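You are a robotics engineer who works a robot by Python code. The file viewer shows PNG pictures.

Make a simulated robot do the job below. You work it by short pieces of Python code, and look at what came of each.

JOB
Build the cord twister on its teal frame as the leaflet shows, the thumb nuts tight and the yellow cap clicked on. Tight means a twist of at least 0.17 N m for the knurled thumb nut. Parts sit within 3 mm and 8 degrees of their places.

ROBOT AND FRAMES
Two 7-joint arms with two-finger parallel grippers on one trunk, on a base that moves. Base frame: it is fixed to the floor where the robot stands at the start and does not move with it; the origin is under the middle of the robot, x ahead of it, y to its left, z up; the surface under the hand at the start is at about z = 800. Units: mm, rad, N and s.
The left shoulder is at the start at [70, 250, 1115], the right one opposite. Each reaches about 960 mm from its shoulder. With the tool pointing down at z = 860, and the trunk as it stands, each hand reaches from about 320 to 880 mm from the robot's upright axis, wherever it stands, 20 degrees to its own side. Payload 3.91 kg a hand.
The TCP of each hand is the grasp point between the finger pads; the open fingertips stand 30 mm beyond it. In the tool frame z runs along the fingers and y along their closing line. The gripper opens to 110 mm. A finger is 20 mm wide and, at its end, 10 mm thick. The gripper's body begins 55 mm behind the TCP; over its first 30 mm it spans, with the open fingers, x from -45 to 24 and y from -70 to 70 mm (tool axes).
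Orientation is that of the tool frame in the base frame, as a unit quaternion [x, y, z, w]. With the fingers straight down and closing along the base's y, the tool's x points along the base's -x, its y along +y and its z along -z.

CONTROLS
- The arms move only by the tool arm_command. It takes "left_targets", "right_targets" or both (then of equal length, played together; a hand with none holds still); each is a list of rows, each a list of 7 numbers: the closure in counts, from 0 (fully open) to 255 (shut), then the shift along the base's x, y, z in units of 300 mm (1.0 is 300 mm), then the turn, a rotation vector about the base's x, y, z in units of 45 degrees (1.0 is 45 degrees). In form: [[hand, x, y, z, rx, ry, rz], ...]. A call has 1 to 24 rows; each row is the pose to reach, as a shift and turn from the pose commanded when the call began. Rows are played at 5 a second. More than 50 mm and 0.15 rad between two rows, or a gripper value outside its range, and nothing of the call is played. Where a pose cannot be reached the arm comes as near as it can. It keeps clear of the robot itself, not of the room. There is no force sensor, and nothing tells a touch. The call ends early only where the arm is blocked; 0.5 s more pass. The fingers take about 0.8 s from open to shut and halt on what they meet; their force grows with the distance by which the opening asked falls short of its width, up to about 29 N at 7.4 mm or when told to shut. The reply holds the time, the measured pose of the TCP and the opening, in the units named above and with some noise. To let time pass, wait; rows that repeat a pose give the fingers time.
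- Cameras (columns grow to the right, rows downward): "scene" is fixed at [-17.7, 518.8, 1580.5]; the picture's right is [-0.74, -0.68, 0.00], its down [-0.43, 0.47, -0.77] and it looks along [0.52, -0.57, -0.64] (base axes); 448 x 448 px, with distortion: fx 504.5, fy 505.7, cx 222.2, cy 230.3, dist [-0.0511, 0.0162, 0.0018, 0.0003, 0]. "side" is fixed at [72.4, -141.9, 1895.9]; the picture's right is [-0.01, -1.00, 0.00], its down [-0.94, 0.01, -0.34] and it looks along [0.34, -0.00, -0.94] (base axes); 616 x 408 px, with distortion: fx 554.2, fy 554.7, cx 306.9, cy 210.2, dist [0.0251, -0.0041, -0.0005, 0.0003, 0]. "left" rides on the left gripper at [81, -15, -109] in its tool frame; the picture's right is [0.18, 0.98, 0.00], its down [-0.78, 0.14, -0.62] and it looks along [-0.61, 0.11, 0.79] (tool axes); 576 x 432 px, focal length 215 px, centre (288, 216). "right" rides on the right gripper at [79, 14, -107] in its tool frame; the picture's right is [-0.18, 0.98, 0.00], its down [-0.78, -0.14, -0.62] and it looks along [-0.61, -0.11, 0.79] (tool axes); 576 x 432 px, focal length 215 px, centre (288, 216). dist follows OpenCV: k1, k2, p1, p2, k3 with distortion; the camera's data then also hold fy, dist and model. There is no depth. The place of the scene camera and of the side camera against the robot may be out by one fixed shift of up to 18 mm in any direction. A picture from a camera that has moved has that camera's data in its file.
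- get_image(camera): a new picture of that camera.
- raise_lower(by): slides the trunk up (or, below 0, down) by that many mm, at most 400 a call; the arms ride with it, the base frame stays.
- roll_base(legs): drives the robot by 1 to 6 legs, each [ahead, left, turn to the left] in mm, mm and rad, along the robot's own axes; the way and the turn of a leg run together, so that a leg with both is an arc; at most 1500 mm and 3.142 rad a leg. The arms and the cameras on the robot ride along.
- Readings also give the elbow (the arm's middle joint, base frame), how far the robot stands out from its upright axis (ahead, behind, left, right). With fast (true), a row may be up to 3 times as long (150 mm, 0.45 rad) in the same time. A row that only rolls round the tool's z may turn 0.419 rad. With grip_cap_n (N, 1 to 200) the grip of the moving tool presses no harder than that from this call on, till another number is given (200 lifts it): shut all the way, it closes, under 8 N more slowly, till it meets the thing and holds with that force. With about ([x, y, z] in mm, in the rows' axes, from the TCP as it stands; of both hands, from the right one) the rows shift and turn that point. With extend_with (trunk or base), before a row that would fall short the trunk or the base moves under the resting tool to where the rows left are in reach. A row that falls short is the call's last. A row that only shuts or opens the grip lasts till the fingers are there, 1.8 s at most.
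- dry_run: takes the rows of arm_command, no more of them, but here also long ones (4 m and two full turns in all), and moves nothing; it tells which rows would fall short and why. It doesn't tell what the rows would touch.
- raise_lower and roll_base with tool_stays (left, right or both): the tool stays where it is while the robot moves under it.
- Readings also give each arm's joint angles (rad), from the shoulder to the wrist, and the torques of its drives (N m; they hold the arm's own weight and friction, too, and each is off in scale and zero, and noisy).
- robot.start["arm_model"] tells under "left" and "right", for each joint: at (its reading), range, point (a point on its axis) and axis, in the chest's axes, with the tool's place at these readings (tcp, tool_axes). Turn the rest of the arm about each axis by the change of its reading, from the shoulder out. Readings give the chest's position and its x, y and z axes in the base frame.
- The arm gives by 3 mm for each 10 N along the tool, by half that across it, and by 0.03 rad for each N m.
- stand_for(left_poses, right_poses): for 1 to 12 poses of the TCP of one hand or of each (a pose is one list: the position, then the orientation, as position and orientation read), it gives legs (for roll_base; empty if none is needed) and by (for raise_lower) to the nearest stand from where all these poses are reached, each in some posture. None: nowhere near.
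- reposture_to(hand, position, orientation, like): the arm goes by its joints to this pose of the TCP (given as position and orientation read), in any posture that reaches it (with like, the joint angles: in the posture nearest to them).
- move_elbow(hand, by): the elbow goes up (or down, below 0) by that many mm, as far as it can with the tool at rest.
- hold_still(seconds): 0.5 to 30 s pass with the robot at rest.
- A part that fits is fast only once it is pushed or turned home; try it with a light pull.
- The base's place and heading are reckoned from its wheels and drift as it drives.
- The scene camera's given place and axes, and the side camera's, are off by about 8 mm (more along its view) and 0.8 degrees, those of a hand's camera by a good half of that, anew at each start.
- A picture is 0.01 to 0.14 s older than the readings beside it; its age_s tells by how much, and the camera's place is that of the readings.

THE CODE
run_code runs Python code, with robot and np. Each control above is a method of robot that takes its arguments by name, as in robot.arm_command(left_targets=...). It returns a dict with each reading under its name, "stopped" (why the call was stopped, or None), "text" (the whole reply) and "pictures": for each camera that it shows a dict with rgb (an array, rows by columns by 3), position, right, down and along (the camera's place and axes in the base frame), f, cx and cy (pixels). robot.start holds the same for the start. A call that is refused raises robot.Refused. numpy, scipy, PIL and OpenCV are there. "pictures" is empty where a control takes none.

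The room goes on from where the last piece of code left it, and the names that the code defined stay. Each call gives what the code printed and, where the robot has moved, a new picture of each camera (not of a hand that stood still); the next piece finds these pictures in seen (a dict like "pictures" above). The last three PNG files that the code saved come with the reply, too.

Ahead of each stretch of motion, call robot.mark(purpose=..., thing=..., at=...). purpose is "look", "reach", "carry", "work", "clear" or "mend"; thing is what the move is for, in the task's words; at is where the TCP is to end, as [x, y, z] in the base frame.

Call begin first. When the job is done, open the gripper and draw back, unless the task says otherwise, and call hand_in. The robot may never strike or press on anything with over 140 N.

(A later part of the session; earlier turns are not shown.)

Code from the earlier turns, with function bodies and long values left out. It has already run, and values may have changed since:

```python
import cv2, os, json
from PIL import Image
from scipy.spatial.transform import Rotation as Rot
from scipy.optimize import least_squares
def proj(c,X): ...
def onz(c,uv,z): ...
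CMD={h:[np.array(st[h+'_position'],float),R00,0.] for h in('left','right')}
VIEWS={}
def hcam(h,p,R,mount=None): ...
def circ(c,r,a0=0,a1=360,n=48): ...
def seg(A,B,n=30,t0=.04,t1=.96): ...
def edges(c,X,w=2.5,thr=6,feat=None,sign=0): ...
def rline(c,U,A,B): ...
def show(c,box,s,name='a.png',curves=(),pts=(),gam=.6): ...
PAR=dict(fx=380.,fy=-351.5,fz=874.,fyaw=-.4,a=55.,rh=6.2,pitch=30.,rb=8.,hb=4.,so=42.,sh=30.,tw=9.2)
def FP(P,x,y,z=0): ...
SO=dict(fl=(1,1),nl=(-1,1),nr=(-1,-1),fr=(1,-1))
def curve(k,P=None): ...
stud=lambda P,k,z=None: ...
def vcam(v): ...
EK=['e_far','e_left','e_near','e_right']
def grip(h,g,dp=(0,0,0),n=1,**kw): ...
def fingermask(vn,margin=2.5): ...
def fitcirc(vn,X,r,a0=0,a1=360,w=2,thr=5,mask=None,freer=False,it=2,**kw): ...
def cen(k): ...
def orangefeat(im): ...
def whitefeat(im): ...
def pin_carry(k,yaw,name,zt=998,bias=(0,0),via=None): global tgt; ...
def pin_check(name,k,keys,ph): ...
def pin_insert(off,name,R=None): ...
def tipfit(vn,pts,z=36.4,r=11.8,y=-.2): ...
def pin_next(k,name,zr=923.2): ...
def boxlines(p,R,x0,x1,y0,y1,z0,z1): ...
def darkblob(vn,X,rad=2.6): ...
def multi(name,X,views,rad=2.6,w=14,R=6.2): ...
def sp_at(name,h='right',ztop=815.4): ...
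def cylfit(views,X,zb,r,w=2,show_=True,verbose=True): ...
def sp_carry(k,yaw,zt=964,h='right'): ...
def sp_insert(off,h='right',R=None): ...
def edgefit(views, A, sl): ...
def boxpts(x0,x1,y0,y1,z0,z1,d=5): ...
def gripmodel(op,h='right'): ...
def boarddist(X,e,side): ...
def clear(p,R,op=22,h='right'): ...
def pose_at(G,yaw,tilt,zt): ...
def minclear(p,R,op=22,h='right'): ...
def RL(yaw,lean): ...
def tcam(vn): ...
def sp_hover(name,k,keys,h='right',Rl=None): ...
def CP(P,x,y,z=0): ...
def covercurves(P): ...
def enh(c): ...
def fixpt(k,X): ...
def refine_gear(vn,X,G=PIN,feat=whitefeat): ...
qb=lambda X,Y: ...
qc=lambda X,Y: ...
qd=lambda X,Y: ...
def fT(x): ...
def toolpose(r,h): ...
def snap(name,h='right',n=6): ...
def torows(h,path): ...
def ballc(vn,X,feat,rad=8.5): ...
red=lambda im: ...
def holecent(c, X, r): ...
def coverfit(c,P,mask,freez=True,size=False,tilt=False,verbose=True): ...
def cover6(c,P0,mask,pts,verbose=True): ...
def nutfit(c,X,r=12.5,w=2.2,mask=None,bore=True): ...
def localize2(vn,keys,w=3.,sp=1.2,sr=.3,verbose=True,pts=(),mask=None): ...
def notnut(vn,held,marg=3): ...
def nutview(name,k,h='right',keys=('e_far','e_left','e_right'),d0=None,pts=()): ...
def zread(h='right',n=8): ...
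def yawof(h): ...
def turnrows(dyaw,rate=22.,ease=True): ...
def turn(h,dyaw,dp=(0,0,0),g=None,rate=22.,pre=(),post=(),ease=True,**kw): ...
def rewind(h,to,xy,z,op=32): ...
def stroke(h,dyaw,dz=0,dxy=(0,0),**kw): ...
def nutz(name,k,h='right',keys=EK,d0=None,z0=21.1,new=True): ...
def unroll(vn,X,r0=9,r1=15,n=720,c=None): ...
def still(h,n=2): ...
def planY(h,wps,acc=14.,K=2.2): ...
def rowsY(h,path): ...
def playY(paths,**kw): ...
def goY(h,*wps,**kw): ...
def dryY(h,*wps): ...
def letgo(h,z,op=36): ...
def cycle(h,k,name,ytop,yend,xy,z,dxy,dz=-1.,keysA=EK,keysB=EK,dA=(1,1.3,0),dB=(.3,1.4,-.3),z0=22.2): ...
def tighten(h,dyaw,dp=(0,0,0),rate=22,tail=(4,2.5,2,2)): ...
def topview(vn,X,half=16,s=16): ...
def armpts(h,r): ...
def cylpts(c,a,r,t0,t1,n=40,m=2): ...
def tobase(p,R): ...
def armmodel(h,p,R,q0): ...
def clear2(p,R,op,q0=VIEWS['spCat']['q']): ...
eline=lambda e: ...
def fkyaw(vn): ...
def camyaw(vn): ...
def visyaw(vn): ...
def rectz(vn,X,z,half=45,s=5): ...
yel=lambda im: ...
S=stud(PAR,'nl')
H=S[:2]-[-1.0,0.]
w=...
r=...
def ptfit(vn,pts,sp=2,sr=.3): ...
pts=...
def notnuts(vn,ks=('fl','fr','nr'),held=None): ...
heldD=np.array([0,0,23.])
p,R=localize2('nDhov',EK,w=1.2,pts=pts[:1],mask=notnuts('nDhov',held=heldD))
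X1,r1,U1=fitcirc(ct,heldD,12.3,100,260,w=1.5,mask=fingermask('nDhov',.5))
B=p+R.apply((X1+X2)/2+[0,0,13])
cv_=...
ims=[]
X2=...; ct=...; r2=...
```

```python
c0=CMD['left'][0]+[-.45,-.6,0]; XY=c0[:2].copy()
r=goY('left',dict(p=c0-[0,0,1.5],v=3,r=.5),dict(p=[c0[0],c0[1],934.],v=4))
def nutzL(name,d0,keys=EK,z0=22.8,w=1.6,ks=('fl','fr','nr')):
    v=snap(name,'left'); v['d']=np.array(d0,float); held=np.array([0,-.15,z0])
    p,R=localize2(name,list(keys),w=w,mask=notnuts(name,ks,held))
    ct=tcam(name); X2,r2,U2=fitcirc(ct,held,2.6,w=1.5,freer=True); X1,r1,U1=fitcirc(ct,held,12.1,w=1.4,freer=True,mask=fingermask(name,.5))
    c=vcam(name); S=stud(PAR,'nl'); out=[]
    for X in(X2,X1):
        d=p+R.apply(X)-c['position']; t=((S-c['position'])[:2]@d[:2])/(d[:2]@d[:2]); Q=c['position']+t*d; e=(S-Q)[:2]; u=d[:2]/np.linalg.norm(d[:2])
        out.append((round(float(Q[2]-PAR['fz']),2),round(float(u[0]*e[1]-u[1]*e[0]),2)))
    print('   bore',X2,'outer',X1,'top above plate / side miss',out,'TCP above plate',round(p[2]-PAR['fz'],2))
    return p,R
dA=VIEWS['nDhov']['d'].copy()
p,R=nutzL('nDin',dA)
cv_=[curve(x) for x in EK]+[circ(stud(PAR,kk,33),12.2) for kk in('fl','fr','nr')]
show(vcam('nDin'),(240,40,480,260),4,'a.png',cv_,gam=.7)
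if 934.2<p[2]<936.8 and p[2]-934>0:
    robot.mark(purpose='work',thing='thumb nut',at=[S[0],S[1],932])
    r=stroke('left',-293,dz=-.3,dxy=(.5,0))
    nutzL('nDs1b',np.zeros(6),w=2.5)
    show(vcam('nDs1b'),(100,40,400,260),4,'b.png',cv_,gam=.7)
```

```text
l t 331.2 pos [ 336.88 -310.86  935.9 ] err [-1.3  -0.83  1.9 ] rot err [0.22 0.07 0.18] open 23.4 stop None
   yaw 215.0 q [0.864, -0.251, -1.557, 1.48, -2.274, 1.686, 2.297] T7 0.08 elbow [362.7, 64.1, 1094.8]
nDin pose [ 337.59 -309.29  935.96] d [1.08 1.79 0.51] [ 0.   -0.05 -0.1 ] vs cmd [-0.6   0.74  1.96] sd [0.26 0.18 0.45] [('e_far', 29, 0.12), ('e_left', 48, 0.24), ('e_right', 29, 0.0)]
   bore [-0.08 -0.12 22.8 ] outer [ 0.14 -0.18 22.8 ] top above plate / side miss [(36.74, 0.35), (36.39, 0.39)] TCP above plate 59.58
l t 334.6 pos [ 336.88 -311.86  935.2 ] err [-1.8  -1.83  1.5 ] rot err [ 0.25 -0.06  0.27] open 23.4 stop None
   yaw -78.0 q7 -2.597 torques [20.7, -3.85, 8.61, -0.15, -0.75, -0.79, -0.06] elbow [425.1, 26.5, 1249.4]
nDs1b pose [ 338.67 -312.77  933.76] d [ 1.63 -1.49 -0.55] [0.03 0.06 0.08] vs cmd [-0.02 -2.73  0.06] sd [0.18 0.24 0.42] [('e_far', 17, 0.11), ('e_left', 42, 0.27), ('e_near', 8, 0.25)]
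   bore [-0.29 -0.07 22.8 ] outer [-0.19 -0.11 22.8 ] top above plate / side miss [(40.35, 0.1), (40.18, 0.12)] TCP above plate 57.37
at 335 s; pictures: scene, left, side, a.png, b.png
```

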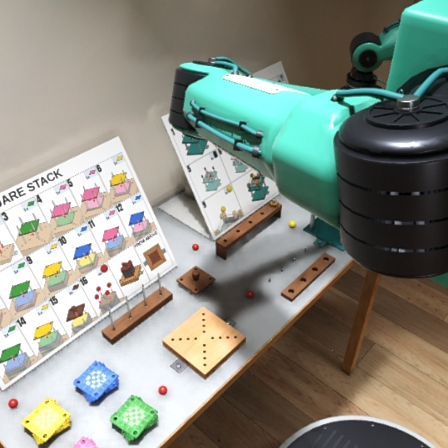

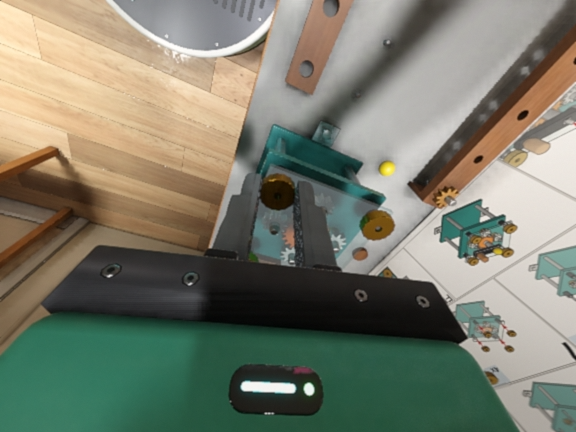

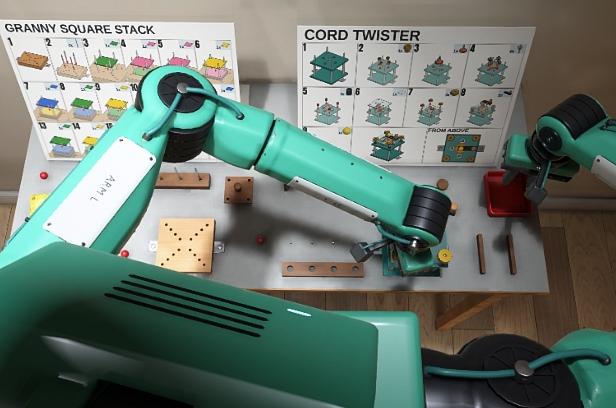

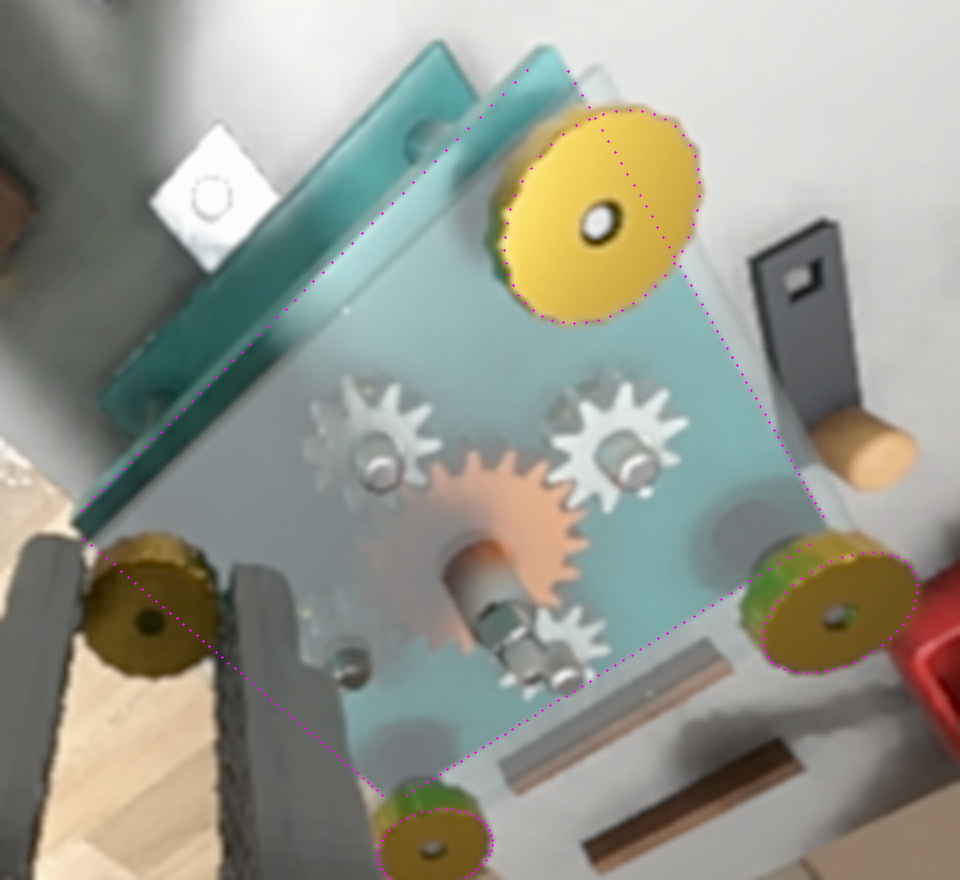

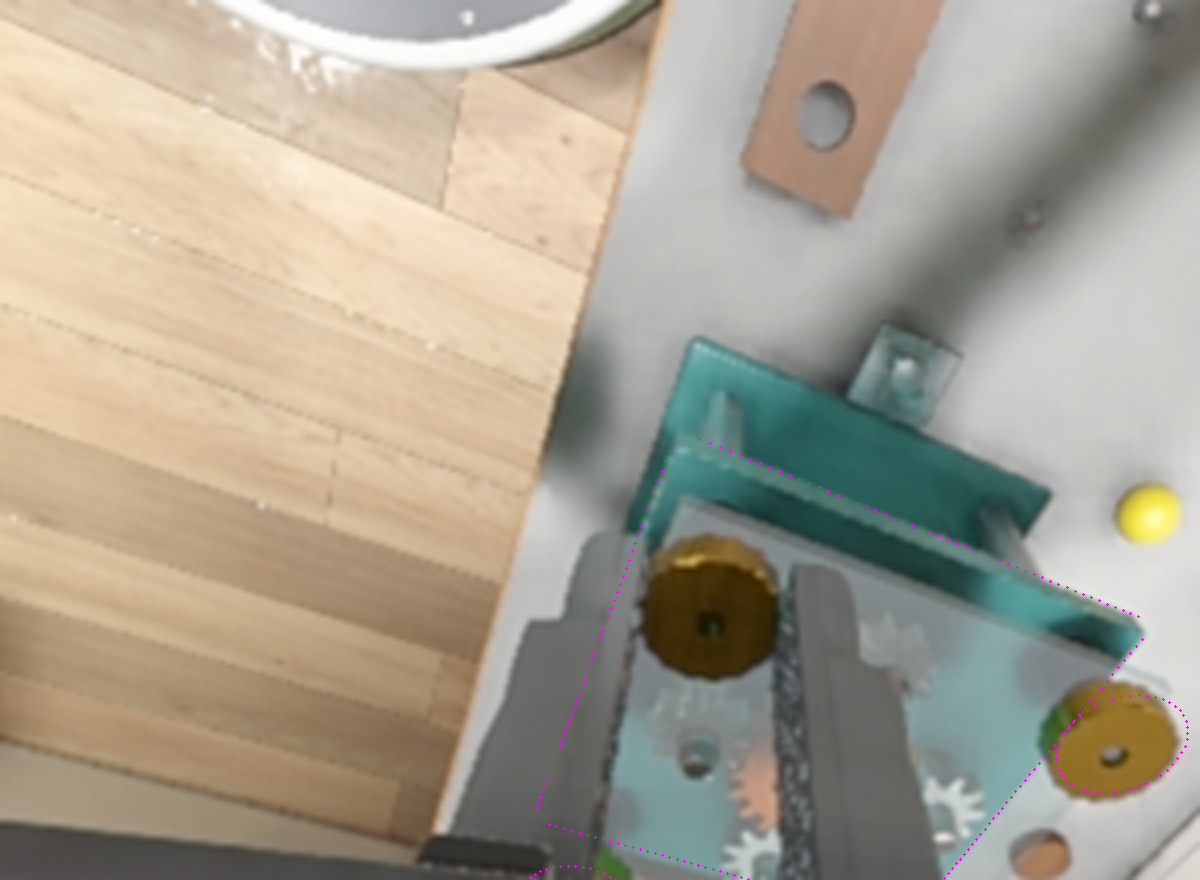

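```python
v=VIEWS['nDs1b']; v['d']=np.array([.8,1.8,.3,0,0,0]); held=np.array([0,-.15,22.8])
p,R=localize2('nDs1b',['e_far','e_left','e_near'],w=1.1,mask=notnuts('nDs1b',held=held),pts=[(stud(PAR,'fl',33),np.array([100+1114.5/4-.5,40+754.5/4-.5]))])
print('nut top',p+R.apply([-.25,-.1,22.8])-stud(PAR,'nl',0)); dB=v['d'].copy()
if p[2]<935.9:
    for i,z in((2,935.6),(3,934.9),(4,934.2)):
        r=rewind('left',230,XY,z); op0=r['left_opening']
        nutzL('nDs%da'%i,[1,2,.4,0,0,0],w=1.6)
        r=stroke('left',-318,dz=-1.,dxy=(.3,.3),rate=23)
        nutzL('nDs%db'%i,dB,keys=('e_far','e_left','e_near'),w=1.3)
        print('== opening',op0,r['left_opening'])
        if abs(r['left_opening']-op0)>.25: break
    Image.fromarray(np.hstack([show(vcam(n_),(220,100,420,260),4,None,cv_,gam=.6) for n_ in('nDs%da'%i,'nDs%db'%i)])).save('a.png')
```

```text
nDs1b pose [ 338.56 -309.66  933.61] d [ 1.53  1.61 -0.69] [ 0.15 -0.13 -0.14] vs cmd [-0.12  0.38 -0.09] sd [0.18 0.23 0.35] [('e_far', 14, 0.01), ('e_left', 46, 0.25), ('e_near', 7, 0.15)]
nut top [ 0.97 -0.3  34.42]
l t 339.0 pos [ 336.78 -311.76  935.7 ] err [-1.4  -1.73  0.1 ] rot err [0.06 0.15 0.18] open 23.8 stop None
   yaw -130.0 q7 2.513 torques [19.36, -9.9, 7.01, 6.8, -0.37, -0.29, 0.02] elbow [343.0, 59.3, 1080.0]
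nDs2a pose [ 338.14 -309.71  933.79] d [ 1.19  2.35 -1.78] [ 0.09 -0.09 -0.08] vs cmd [-0.04  0.33 -1.81] sd [0.31 0.2  0.52] [('e_far', 25, 0.12), ('e_left', 46, 0.32), ('e_right', 25, 0.43)]
   bore [ 0.13 -0.22 22.8 ] outer [ 0.15 -0.15 22.8 ] top above plate / side miss [(34.18, -0.29), (34.15, -0.36)] TCP above plate 57.41
l t 342.4 pos [ 336.88 -311.76  934.8 ] err [-1.6  -2.03  0.2 ] rot err [ 0.41 -0.07 -0.04] open 23.7 stop None
   yaw -88.0 q7 -2.775 torques [21.73, -4.3, 8.89, 0.69, -0.22, -0.13, 0.1] elbow [426.8, 25.6, 1253.5]
nDs2b pose [ 337.97 -309.27  933.85] d [ 0.5   2.59 -0.72] [ 0.05 -0.03 -0.02] vs cmd [-0.52  0.47 -0.75] sd [0.7  0.43 0.96] [('e_far', 29, 0.12), ('e_left', 49, 0.14)]
   bore [-0.18 -0.11 22.8 ] outer [-0.11 -0.11 22.8 ] top above plate / side miss [(34.44, -0.29), (34.33, -0.3)] TCP above plate 57.47
== opening 23.8 23.7
l t 347.2 pos [ 337.28 -311.06  935.4 ] err [-0.9  -1.03  0.5 ] rot err [0.11 0.3  0.22] open 23.7 stop None
   yaw -130.0 q7 2.491 torques [17.44, -10.38, 6.93, 6.62, -0.51, -0.56, 0.06] elbow [336.2, 60.7, 1071.6]
nDs3a pose [ 337.96 -309.71  933.06] d [ 0.73  1.44 -1.92] [ 0.1  -0.1  -0.15] vs cmd [-0.23  0.33 -1.84] sd [0.3  0.19 0.51] [('e_far', 28, 0.15), ('e_left', 46, 0.26), ('e_right', 25, 0.38)]
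   bore [-0.13 -0.23 22.8 ] outer [ 0.04 -0.06 22.8 ] top above plate / side miss [(34.06, -0.07), (33.82, -0.25)] TCP above plate 56.67
l t 350.5 pos [ 337.58 -310.06  933.9 ] err [-0.91 -0.33 -0.  ] rot err [ 0.16  0.   -0.36] open 23.4 stop None
   yaw -88.0 q7 -2.768 torques [20.92, -3.61, 8.78, 0.18, -0.19, -0.17, 0.05] elbow [429.2, 23.6, 1261.0]
nDs3b pose [ 338.1  -309.25  933.  ] d [ 0.83  1.7  -0.14] [ 0.04 -0.04 -0.01] vs cmd [-0.39  0.49 -0.9 ] sd [0.7  0.43 0.96] [('e_far', 29, 0.12), ('e_left', 47, 0.13)]
   bore [-0.1 -0.4 22.8] outer [-0.07 -0.1  22.8 ] top above plate / side miss [(33.63, -0.1), (33.64, -0.4)] TCP above plate 56.62
== opening 23.7 23.4
at 351 s; pictures: scene, left, side, a.png
```

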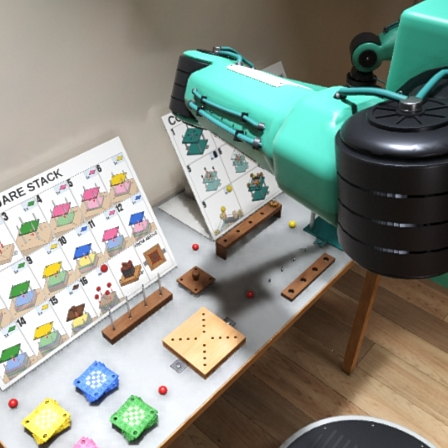

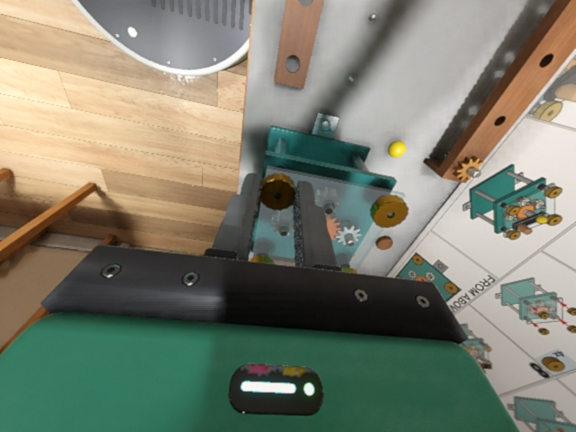

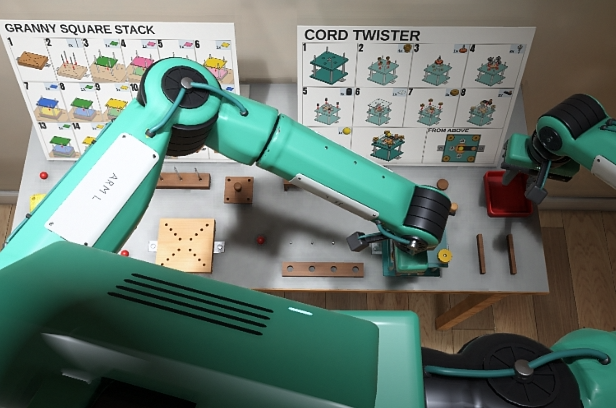

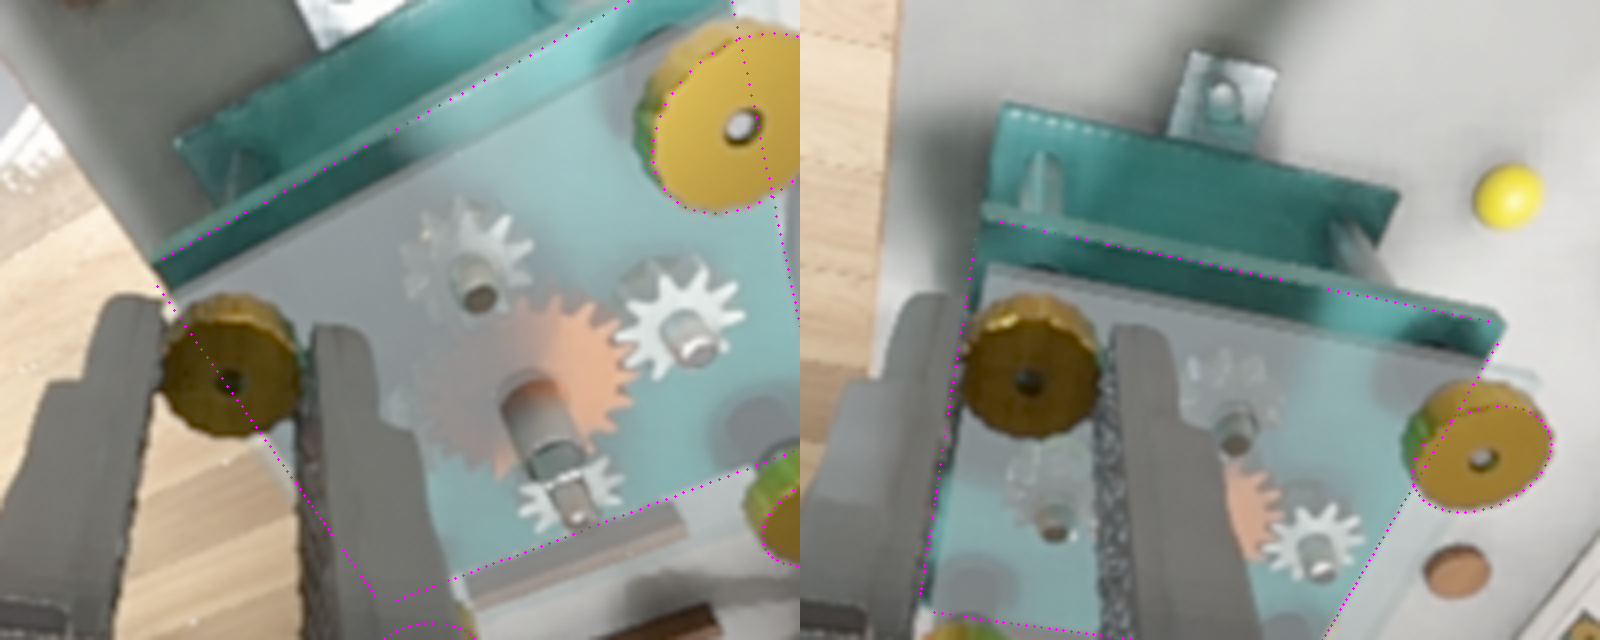

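```python
r=rewind('left',230,XY,934.2); op0=r['left_opening']
nutzL('nDs4a',[1,2,-1,0,0,0],w=1.6)
r=stroke('left',-318,dz=-1.,dxy=(.3,.3),rate=23)
nutzL('nDs4b',dB,keys=('e_far','e_left','e_near'),w=1.3)
print('== opening',op0,r['left_opening'])
Image.fromarray(np.hstack([show(vcam(n_),(254,160,304,214),9,None,gam=.5) for n_ in('nDs2b','nDs3b','nDs4a','nDs4b')])).save('a.png')
```

```text
l t 355.0 pos [ 337.58 -309.96  934.  ] err [-0.61  0.07 -0.2 ] rot err [0.26 0.25 0.07] open 23.8 stop None
   yaw -130.0 q7 2.515 torques [18.07, -10.44, 7.34, 6.27, -0.45, -0.67, 0.03] elbow [346.6, 58.0, 1080.6]
nDs4a pose [ 338.16 -309.61  932.17] d [ 0.99  1.28 -1.78] [ 0.1  -0.09 -0.1 ] vs cmd [-0.02  0.42 -2.03] sd [0.3  0.19 0.51] [('e_far', 29, 0.14), ('e_left', 47, 0.23), ('e_right', 26, 0.38)]
   bore [ 0.17 -0.15 22.8 ] outer [-0.1  -0.08 22.8 ] top above plate / side miss [(32.34, -0.26), (32.78, -0.31)] TCP above plate 55.78
l t 358.4 pos [ 338.18 -310.86  932.1 ] err [-0.3  -1.12 -1.1 ] rot err [ 0.33 -0.16 -0.36] open 23.8 stop None
   yaw -88.0 q7 -2.779 torques [21.04, -4.07, 8.47, 0.26, -0.27, -0.13, 0.0] elbow [428.9, 28.4, 1248.1]
nDs4b pose [ 338.57 -309.53  931.44] d [ 0.78  1.95 -0.28] [ 0.04 -0.03 -0.01] vs cmd [ 0.08  0.21 -1.76] sd [0.7  0.43 0.96] [('e_far', 29, 0.11), ('e_left', 48, 0.12)]
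   bore [-0.36 -0.12 22.8 ] outer [-0.27 -0.05 22.8 ] top above plate / side miss [(32.9, -0.86), (32.78, -0.93)] TCP above plate 55.06
== opening 23.8 23.8
at 358 s; pictures: scene, side, a.png
```

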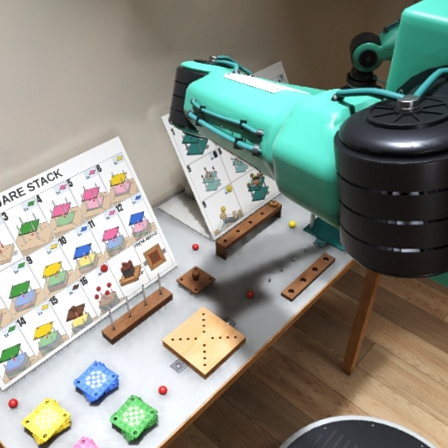

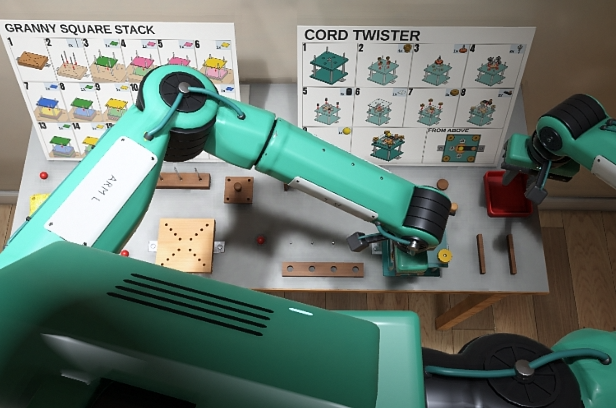

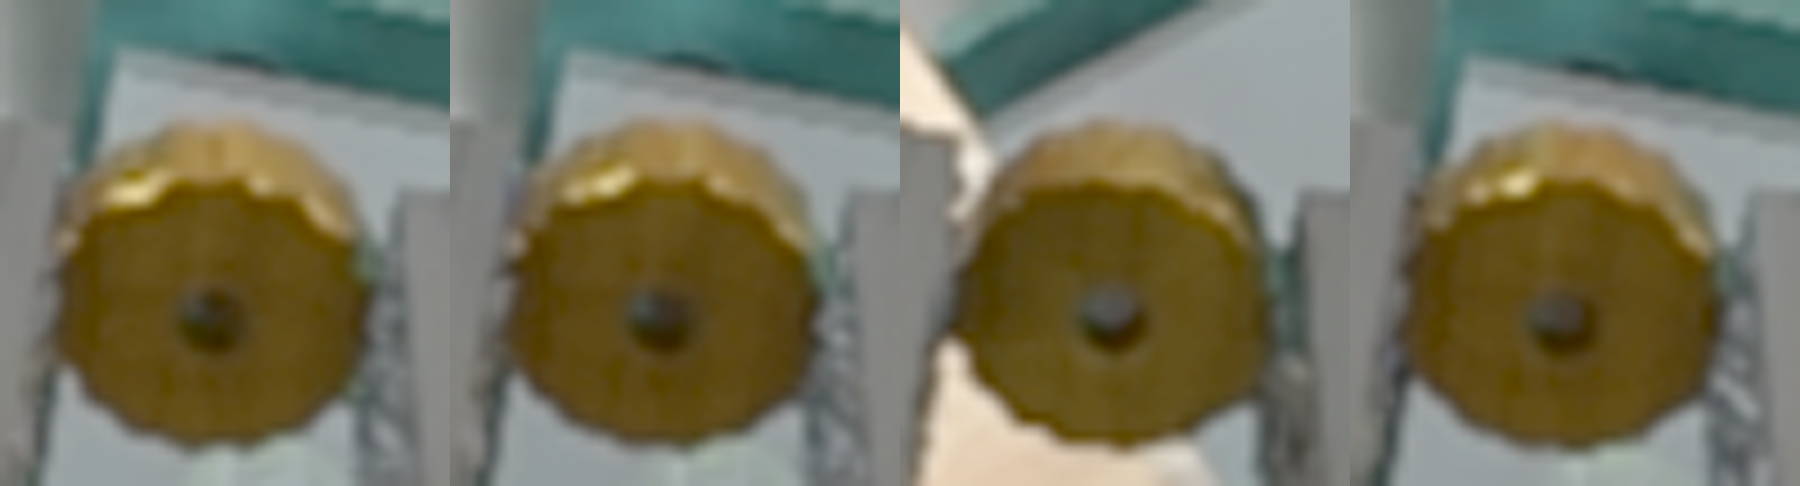

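```python
r=rewind('left',230,XY,933.4); op0=r['left_opening']
nutzL('nDs5a',[1,2,-1,0,0,0],w=1.6)
r=stroke('left',-255,dz=-.5,dxy=(.3,.3),rate=23)
snap('nDs5b','left'); names=['nDs5b']
for j in range(4):
    r=stroke('left',-8,rate=4,ease=False); snap('nDs5t%d'%j,'left'); names.append('nDs5t%d'%j)
    lag=np.degrees((toolpose(r,'left')[1]*CMD['left'][1].inv()).as_rotvec()[2])
    if r['left_joint torques'][6]<-.22 and lag>.3: break
for n_ in names:
    VIEWS[n_]['d']=np.array([.5,1.3,.3,0,0,0]); localize2(n_,EK,w=1.5,mask=notnuts(n_,held=np.array([0,0,22.8])))
a=np.hstack([show(vcam(n_),(259,169,299,209),9,None,gam=.5) for n_ in names])
b=np.hstack([topview(n_,stud(PAR,'nl',33),15,12) for n_ in names])
Image.fromarray(np.vstack([a,b])).save('a.png')
```

```text
l t 362.9 pos [ 338.38 -310.66  932.  ] err [ 0.2  -0.62 -1.4 ] rot err [0.1  0.05 0.07] open 23.5 stop None
   yaw -130.0 q7 2.498 torques [17.95, -11.37, 6.97, 6.34, -0.27, -0.45, 0.1] elbow [341.0, 61.5, 1073.3]
nDs5a pose [ 338.07 -309.17  931.79] d [0.51 1.91 0.08] [ 0.01 -0.11 -0.16] vs cmd [-0.12  0.87 -1.61] sd [0.3  0.19 0.5 ] [('e_far', 29, 0.24), ('e_left', 49, 0.25), ('e_right', 26, 0.37)]
   bore [ 0.47 -0.14 22.8 ] outer [-0.51 -0.06 22.8 ] top above plate / side miss [(31.02, -0.06), (32.59, -0.05)] TCP above plate 55.4
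l t 366.1 pos [ 337.58 -309.56  931.6 ] err [-0.91  0.17 -1.3 ] rot err [ 0.25  0.06 -0.05] open 23.5 stop None
   yaw -25.0 q7 -1.684 torques [20.46, -5.64, 9.09, 1.28, -0.01, -0.24, -0.03] elbow [424.8, 32.9, 1238.8]
l t 366.7 pos [ 337.38 -309.56  931.6 ] err [-1.11  0.17 -1.3 ] rot err [0.17 0.19 0.61] open 23.5 stop None
   yaw -33.0 q7 -1.813 torques [20.81, -5.4, 8.84, 0.57, 0.02, -0.11, -0.29] elbow [426.9, 31.2, 1243.8]
nDs5b pose [ 338.11 -310.34  931.85] d [ 0.18  0.13 -0.03] [0.   0.07 0.11] vs cmd [-0.37 -0.6  -1.05] sd [0.4  0.75 0.93] [('e_near', 49, 0.13), ('e_right', 14, 0.12)]
nDs5t0 pose [ 337.86 -309.26  931.48] d [-0.41  0.69 -0.24] [-0.02  0.01  0.09] vs cmd [-0.63  0.48 -1.42] sd [0.45 0.24 1.12] [('e_left', 9, 0.01), ('e_near', 47, 0.21)]
at 367 s; pictures: scene, left, side, a.png
```

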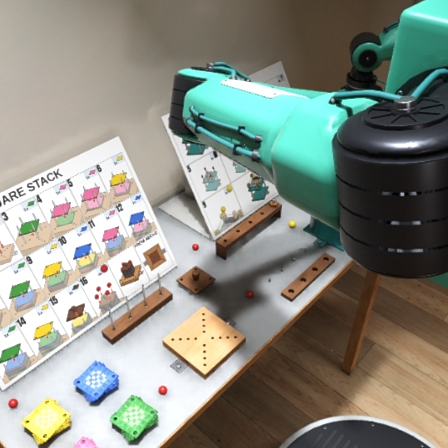

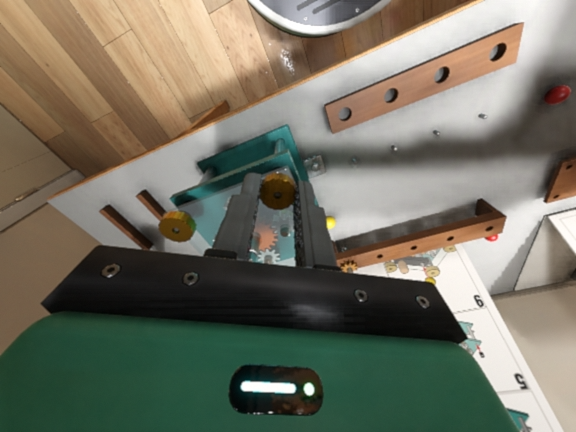

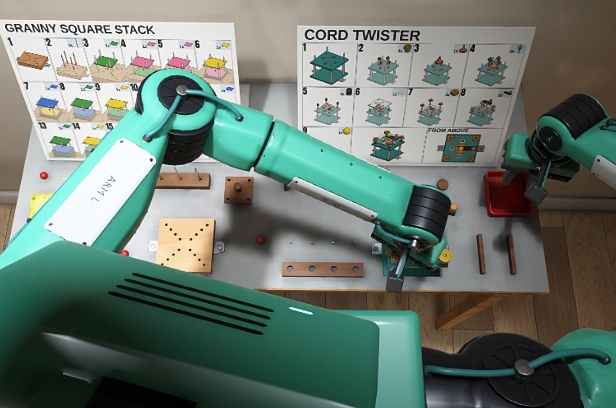

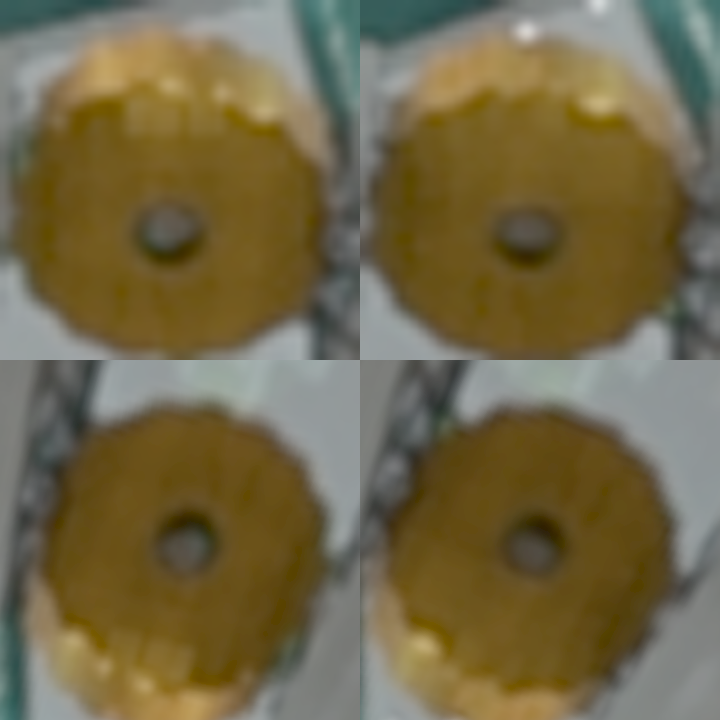

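```python
r=stroke('left',-8,rate=4,ease=False); snap('nDs5t1','left'); names=['nDs5b','nDs5t0','nDs5t1']
for n_ in names:
    VIEWS[n_]['d']=np.array([0,.7,0,0,0,0]); localize2(n_,EK,w=1.3,mask=notnuts(n_,held=np.array([0,0,22.8])))
def ribphase(vn,k,N,z=33):
    c=vcam(vn); X=stud(PAR,k,z); X,r_,U=fitcirc(c,X,12.2,w=1.6,freer=True,mask=fingermask(vn,.5))
    d=X[:2]-c['position'][:2]; a=np.degrees(np.arctan2(d[1],d[0]))
    U=edges(c,circ(X,r_,a-55,a+55,110),1.3); P=np.array([onz(c,u,X[2]) for u in U])-X
    th=np.arctan2(P[:,1],P[:,0]); rr=np.hypot(P[:,0],P[:,1]); rr-=np.polyval(np.polyfit(np.unwrap(th),rr,2),np.unwrap(th))
    o=[]
    for n in N:
        z_=np.mean(rr*np.exp(1j*n*th)); o.append((n,round(2*abs(z_),2),round(np.degrees(np.angle(z_))/n,1)))
    return o
for vn,k in[('nDs5b','nl'),('nDs5t0','nl'),('nDs5t1','nl'),('nCs5b','fl'),('nCs5c','fl'),('nCs5d','fl'),('nBs5b','nr'),('nBs5c','nr'),('nBs5d','nr'),('nAs5b','fr'),('nAs5c','fr'),('nAs5d','fr')]:
    try: print(vn,[tuple(float(x) for x in t) for t in ribphase(vn,k,(16,18,20,24))])
    except Exception as e: print(vn,e)
a=np.hstack([show(vcam(n_),(259,169,299,209),9,None,gam=.5) for n_ in names])
b=np.hstack([topview(n_,stud(PAR,'nl',33),15,12) for n_ in names])
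Image.fromarray(np.vstack([a,b])).save('a.png')
```

```text
l t 368.0 pos [ 337.48 -309.76  931.7 ] err [-1.01 -0.03 -1.2 ] rot err [0.04 0.11 0.27] open 23.9 stop None
   yaw -41.0 q7 -1.957 torques [20.34, -5.29, 8.41, 1.76, 0.21, 0.22, -0.12] elbow [429.9, 29.0, 1244.0]
nDs5b pose [ 337.7  -309.6   932.85] d [-0.24  0.87  0.97] [ 0.03 -0.01  0.1 ] vs cmd [-0.79  0.14 -0.05] sd [0.24 0.49 0.51] [('e_far', 6, 0.06), ('e_near', 49, 0.19), ('e_right', 14, 0.15)]
nDs5t0 pose [ 337.86 -309.25  931.48] d [-0.41  0.69 -0.24] [-0.02  0.01  0.09] vs cmd [-0.63  0.49 -1.42] sd [0.45 0.24 1.12] [('e_left', 9, 0.02), ('e_near', 47, 0.22)]
nDs5t1 pose [ 338.24 -309.79  930.98] d [-0.03  0.44 -0.1 ] [-0.02  0.    0.09] vs cmd [-0.25 -0.05 -1.92] sd [0.41 0.29 1.12] [('e_left', 11, 0.12), ('e_near', 39, 0.29)]
nDs5b [(16.0, 0.15, -11.2), (18.0, 0.1, 7.6), (20.0, 0.03, -0.1), (24.0, 0.03, 3.0)]
nDs5t0 [(16.0, 0.14, -11.0), (18.0, 0.05, 7.5), (20.0, 0.03, -4.4), (24.0, 0.02, -3.5)]
nDs5t1 [(16.0, 0.17, -9.9), (18.0, 0.08, 7.4), (20.0, 0.04, -6.3), (24.0, 0.03, -3.9)]
nCs5b [(16.0, 0.19, -5.8), (18.0, 0.1, -9.7), (20.0, 0.03, -3.3), (24.0, 0.01, -2.3)]
nCs5c [(16.0, 0.14, -4.1), (18.0, 0.1, -8.3), (20.0, 0.01, 0.7), (24.0, 0.03, -3.8)]
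nCs5d [(16.0, 0.19, -4.5), (18.0, 0.07, 9.6), (20.0, 0.03, -5.9), (24.0, 0.01, -0.9)]
nBs5b [(16.0, 0.15, -6.2), (18.0, 0.09, -8.0), (20.0, 0.04, -5.8), (24.0, 0.01, -2.4)]
nBs5c [(16.0, 0.12, -4.3), (18.0, 0.14, -9.5), (20.0, 0.04, 2.5), (24.0, 0.02, -2.5)]
nBs5d [(16.0, 0.21, -4.5), (18.0, 0.11, -9.8), (20.0, 0.06, -7.0), (24.0, 0.03, 7.2)]
nAs5b [(16.0, 0.25, 10.6), (18.0, 0.13, -2.1), (20.0, 0.09, -8.3), (24.0, 0.03, 5.5)]
nAs5c [(16.0, 0.12, -11.0), (18.0, 0.07, -1.1), (20.0, 0.04, -8.2), (24.0, 0.02, 1.7)]
nAs5d [(16.0, 0.21, 10.5), (18.0, 0.08, -5.4), (20.0, 0.01, -8.0), (24.0, 0.08, -5.5)]
at 368 s; pictures: scene, left, side, a.png
```

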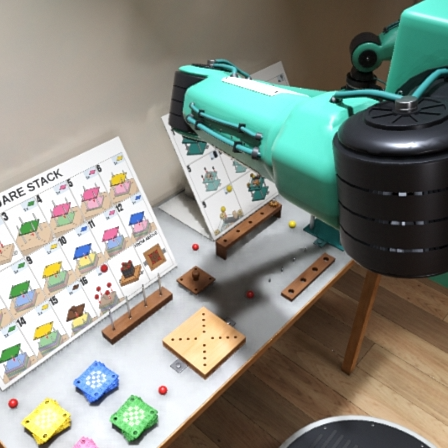

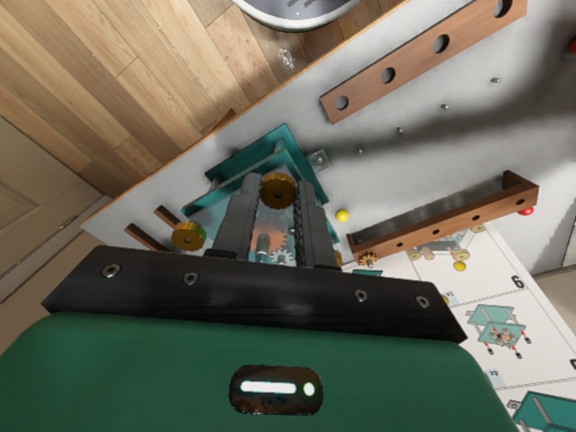

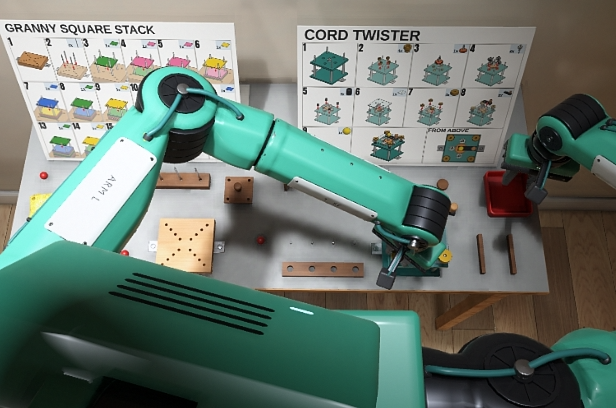

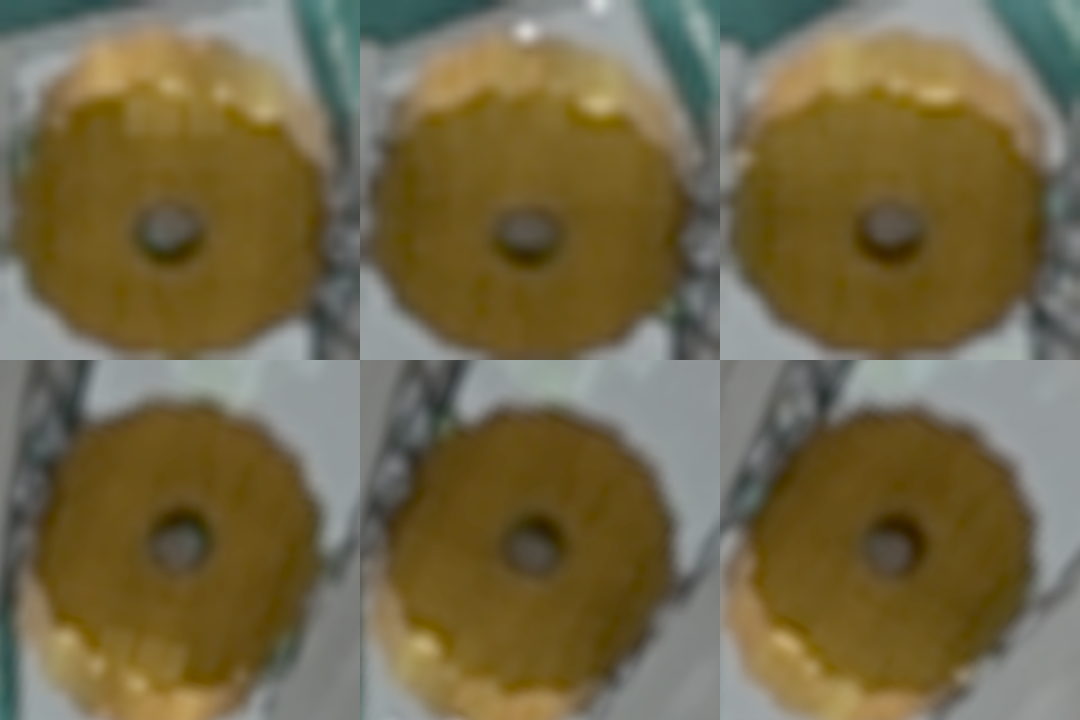

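```python
def crT(x,V):
    a=np.radians(x[3]); V=np.atleast_2d(np.array(V,float)); return np.stack([x[0]+V[:,0]*np.cos(a)-V[:,1]*np.sin(a),x[1]+V[:,0]*np.sin(a)+V[:,1]*np.cos(a),x[2]+V[:,2]],1)
# x: hole x,y,top z,dir, half width, end, hole half, thick
def credges(x,c,sgn=1):
    w,e,h,t=x[4:8]; cam=c['position']; a=np.radians(x[3]); u=np.array([np.cos(a),np.sin(a)]); n=np.array([-u[1],u[0]]); d=cam[:2]-x[:2]
    E={}
    for s in(1,-1):
        z=-t*sgn if s*(d@n)>w else 0; E['s%d'%s]=([-e+1.5,s*w,z],[30,s*w,z])
    z=-t*sgn if -(d@u)>e else 0; E['end']=([-e,-w+1.5,z],[-e,w-1.5,z])
    for s in(1,-1):
        E['hu%d'%s]=([s*h,-h+1.2,0],[s*h,h-1.2,0]); E['hn%d'%s]=([-h+1.2,s*h,0],[h-1.2,s*h,0])
    return {k:crT(x,v) for k,v in E.items()}
def crankfit(cams,x,free=range(8),ws=(1.5,1.),sgn=1,masks=None,verbose=True):
    x=np.array(x,float); free=list(free)
    for w in ws:
        O=[]
        for i,c in enumerate(cams):
            for k,(A_,B_) in credges(x,c,sgn).items():
                U=edges(c,seg(A_,B_,30 if k[0]=='s' else 10),w if k[0]!='h' else min(w,1.),thr=4)
                if masks is not None and len(U): U=U[masks[i](U)]
                if len(U)>3: O.append((c,k,U))
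        def f(v):
            y=x.copy(); y[free]=v; Es={id(c):credges(y,c,sgn) for c in cams}
            return np.concatenate([rline(c,U,*Es[id(c)][k]) for c,k,U in O])
        s=least_squares(f,x[free],loss='cauchy',f_scale=.3); x[free]=s.x
    if verbose: print(x,'med',np.median(np.abs(s.fun)).round(2),len(s.fun))
    return x
def crcurves(x,sgn=1):
    w,e,h,t=x[4:8]; P=lambda L:np.vstack([seg(a,b,12,0,1) for a,b in zip(crT(x,L),crT(x,L[1:]+L[:1]))])
    return [P([[-e,w,0],[53,w,0],[53,-w,0],[-e,-w,0]]),P([[h,h,0],[h,-h,0],[-h,-h,0],[-h,h,0]])]
vs=['nAin3','nAt1','nAt2','nAs3a','nAs3b','nAhov','nAs2c','sunpre','nChov']
CR=crankfit([vcam(v_) for v_ in vs],[471.4,-398.6,804.5,-103,8.3,9.5,4.3,6])
for v_ in vs: print(v_,end=' '); crankfit([vcam(v_)],CR,free=[0,1,3])
ims=[]
for vn in ['nAin3','nAt1','nAt2','sunpre','nChov','nDhov','crwait','nCs2b']:
    c=vcam(vn); u=proj(c,[466,-420,808])[0]; x0,y0=int(round(u[0]))-40,int(round(u[1]))-40
    K=crT(CR,[[42,0,0],[42,0,24]])
    t=show(c,(x0,y0,x0+80,y0+80),6,None,crcurves(CR)+[circ(K[0],8,n=24),circ(K[1],8,n=24)],gam=.6); im=np.zeros((480,480,3),np.uint8); im[:t.shape[0],:t.shape[1]]=t; ims.append(im)
Image.fromarray(np.vstack([np.hstack(ims[:4]),np.hstack(ims[4:])])).save('a.png')
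ims=[]
C0=lambda z:FP(PAR,0,0,z)
def sq(z,h=4,ph=0): 
    L=[FP(PAR,*(h*np.sqrt(2)*np.array([np.cos(np.radians(45+ph+90*i)),np.sin(np.radians(45+ph+90*i))])),z) for i in range(5)]; return np.vstack([seg(a,b,6,0,1) for a,b in zip(L,L[1:])])
for vn in['nBhov','nBs1b','nBs4a','nAt2','nDhov','nDs3a','nCs5d','covin']:
    c=vcam(vn); u=proj(c,C0(40))[0]; x0,y0=int(round(u[0]))-20,int(round(u[1]))-20
    t=show(c,(x0,y0,x0+40,y0+40),12,None,[circ(C0(35.6),6,n=24),sq(43.6),circ(C0(51.6),2.5,n=12)],gam=.9); ims.append(t)
Image.fromarray(np.vstack([np.hstack(ims[:4]),np.hstack(ims[4:])])).save('b.png')
```

```text
[ 471.04 -398.6   805.45 -103.34    9.04    9.85    4.28    5.79] med 0.17 924
nAin3 [ 471.09 -398.45  805.45 -103.3     9.04    9.85    4.28    5.79] med 0.13 110
nAt1 [ 471.01 -398.62  805.45 -103.64    9.04    9.85    4.28    5.79] med 0.14 108
nAt2 [ 471.14 -398.95  805.45 -103.93    9.04    9.85    4.28    5.79] med 0.13 98
nAs3a [ 471.1  -398.41  805.45 -103.04    9.04    9.85    4.28    5.79] med 0.12 108
nAs3b [ 471.06 -398.78  805.45 -103.09    9.04    9.85    4.28    5.79] med 0.13 97
nAhov [ 470.97 -398.62  805.45 -103.39    9.04    9.85    4.28    5.79] med 0.12 110
nAs2c [ 471.18 -398.65  805.45 -103.21    9.04    9.85    4.28    5.79] med 0.14 96
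sunpre [ 470.91 -398.47  805.45 -103.39    9.04    9.85    4.28    5.79] med 0.13 110
nChov [ 471.1  -398.64  805.45 -103.25    9.04    9.85    4.28    5.79] med 0.13 104
at 368 s; pictures: a.png, b.png
```

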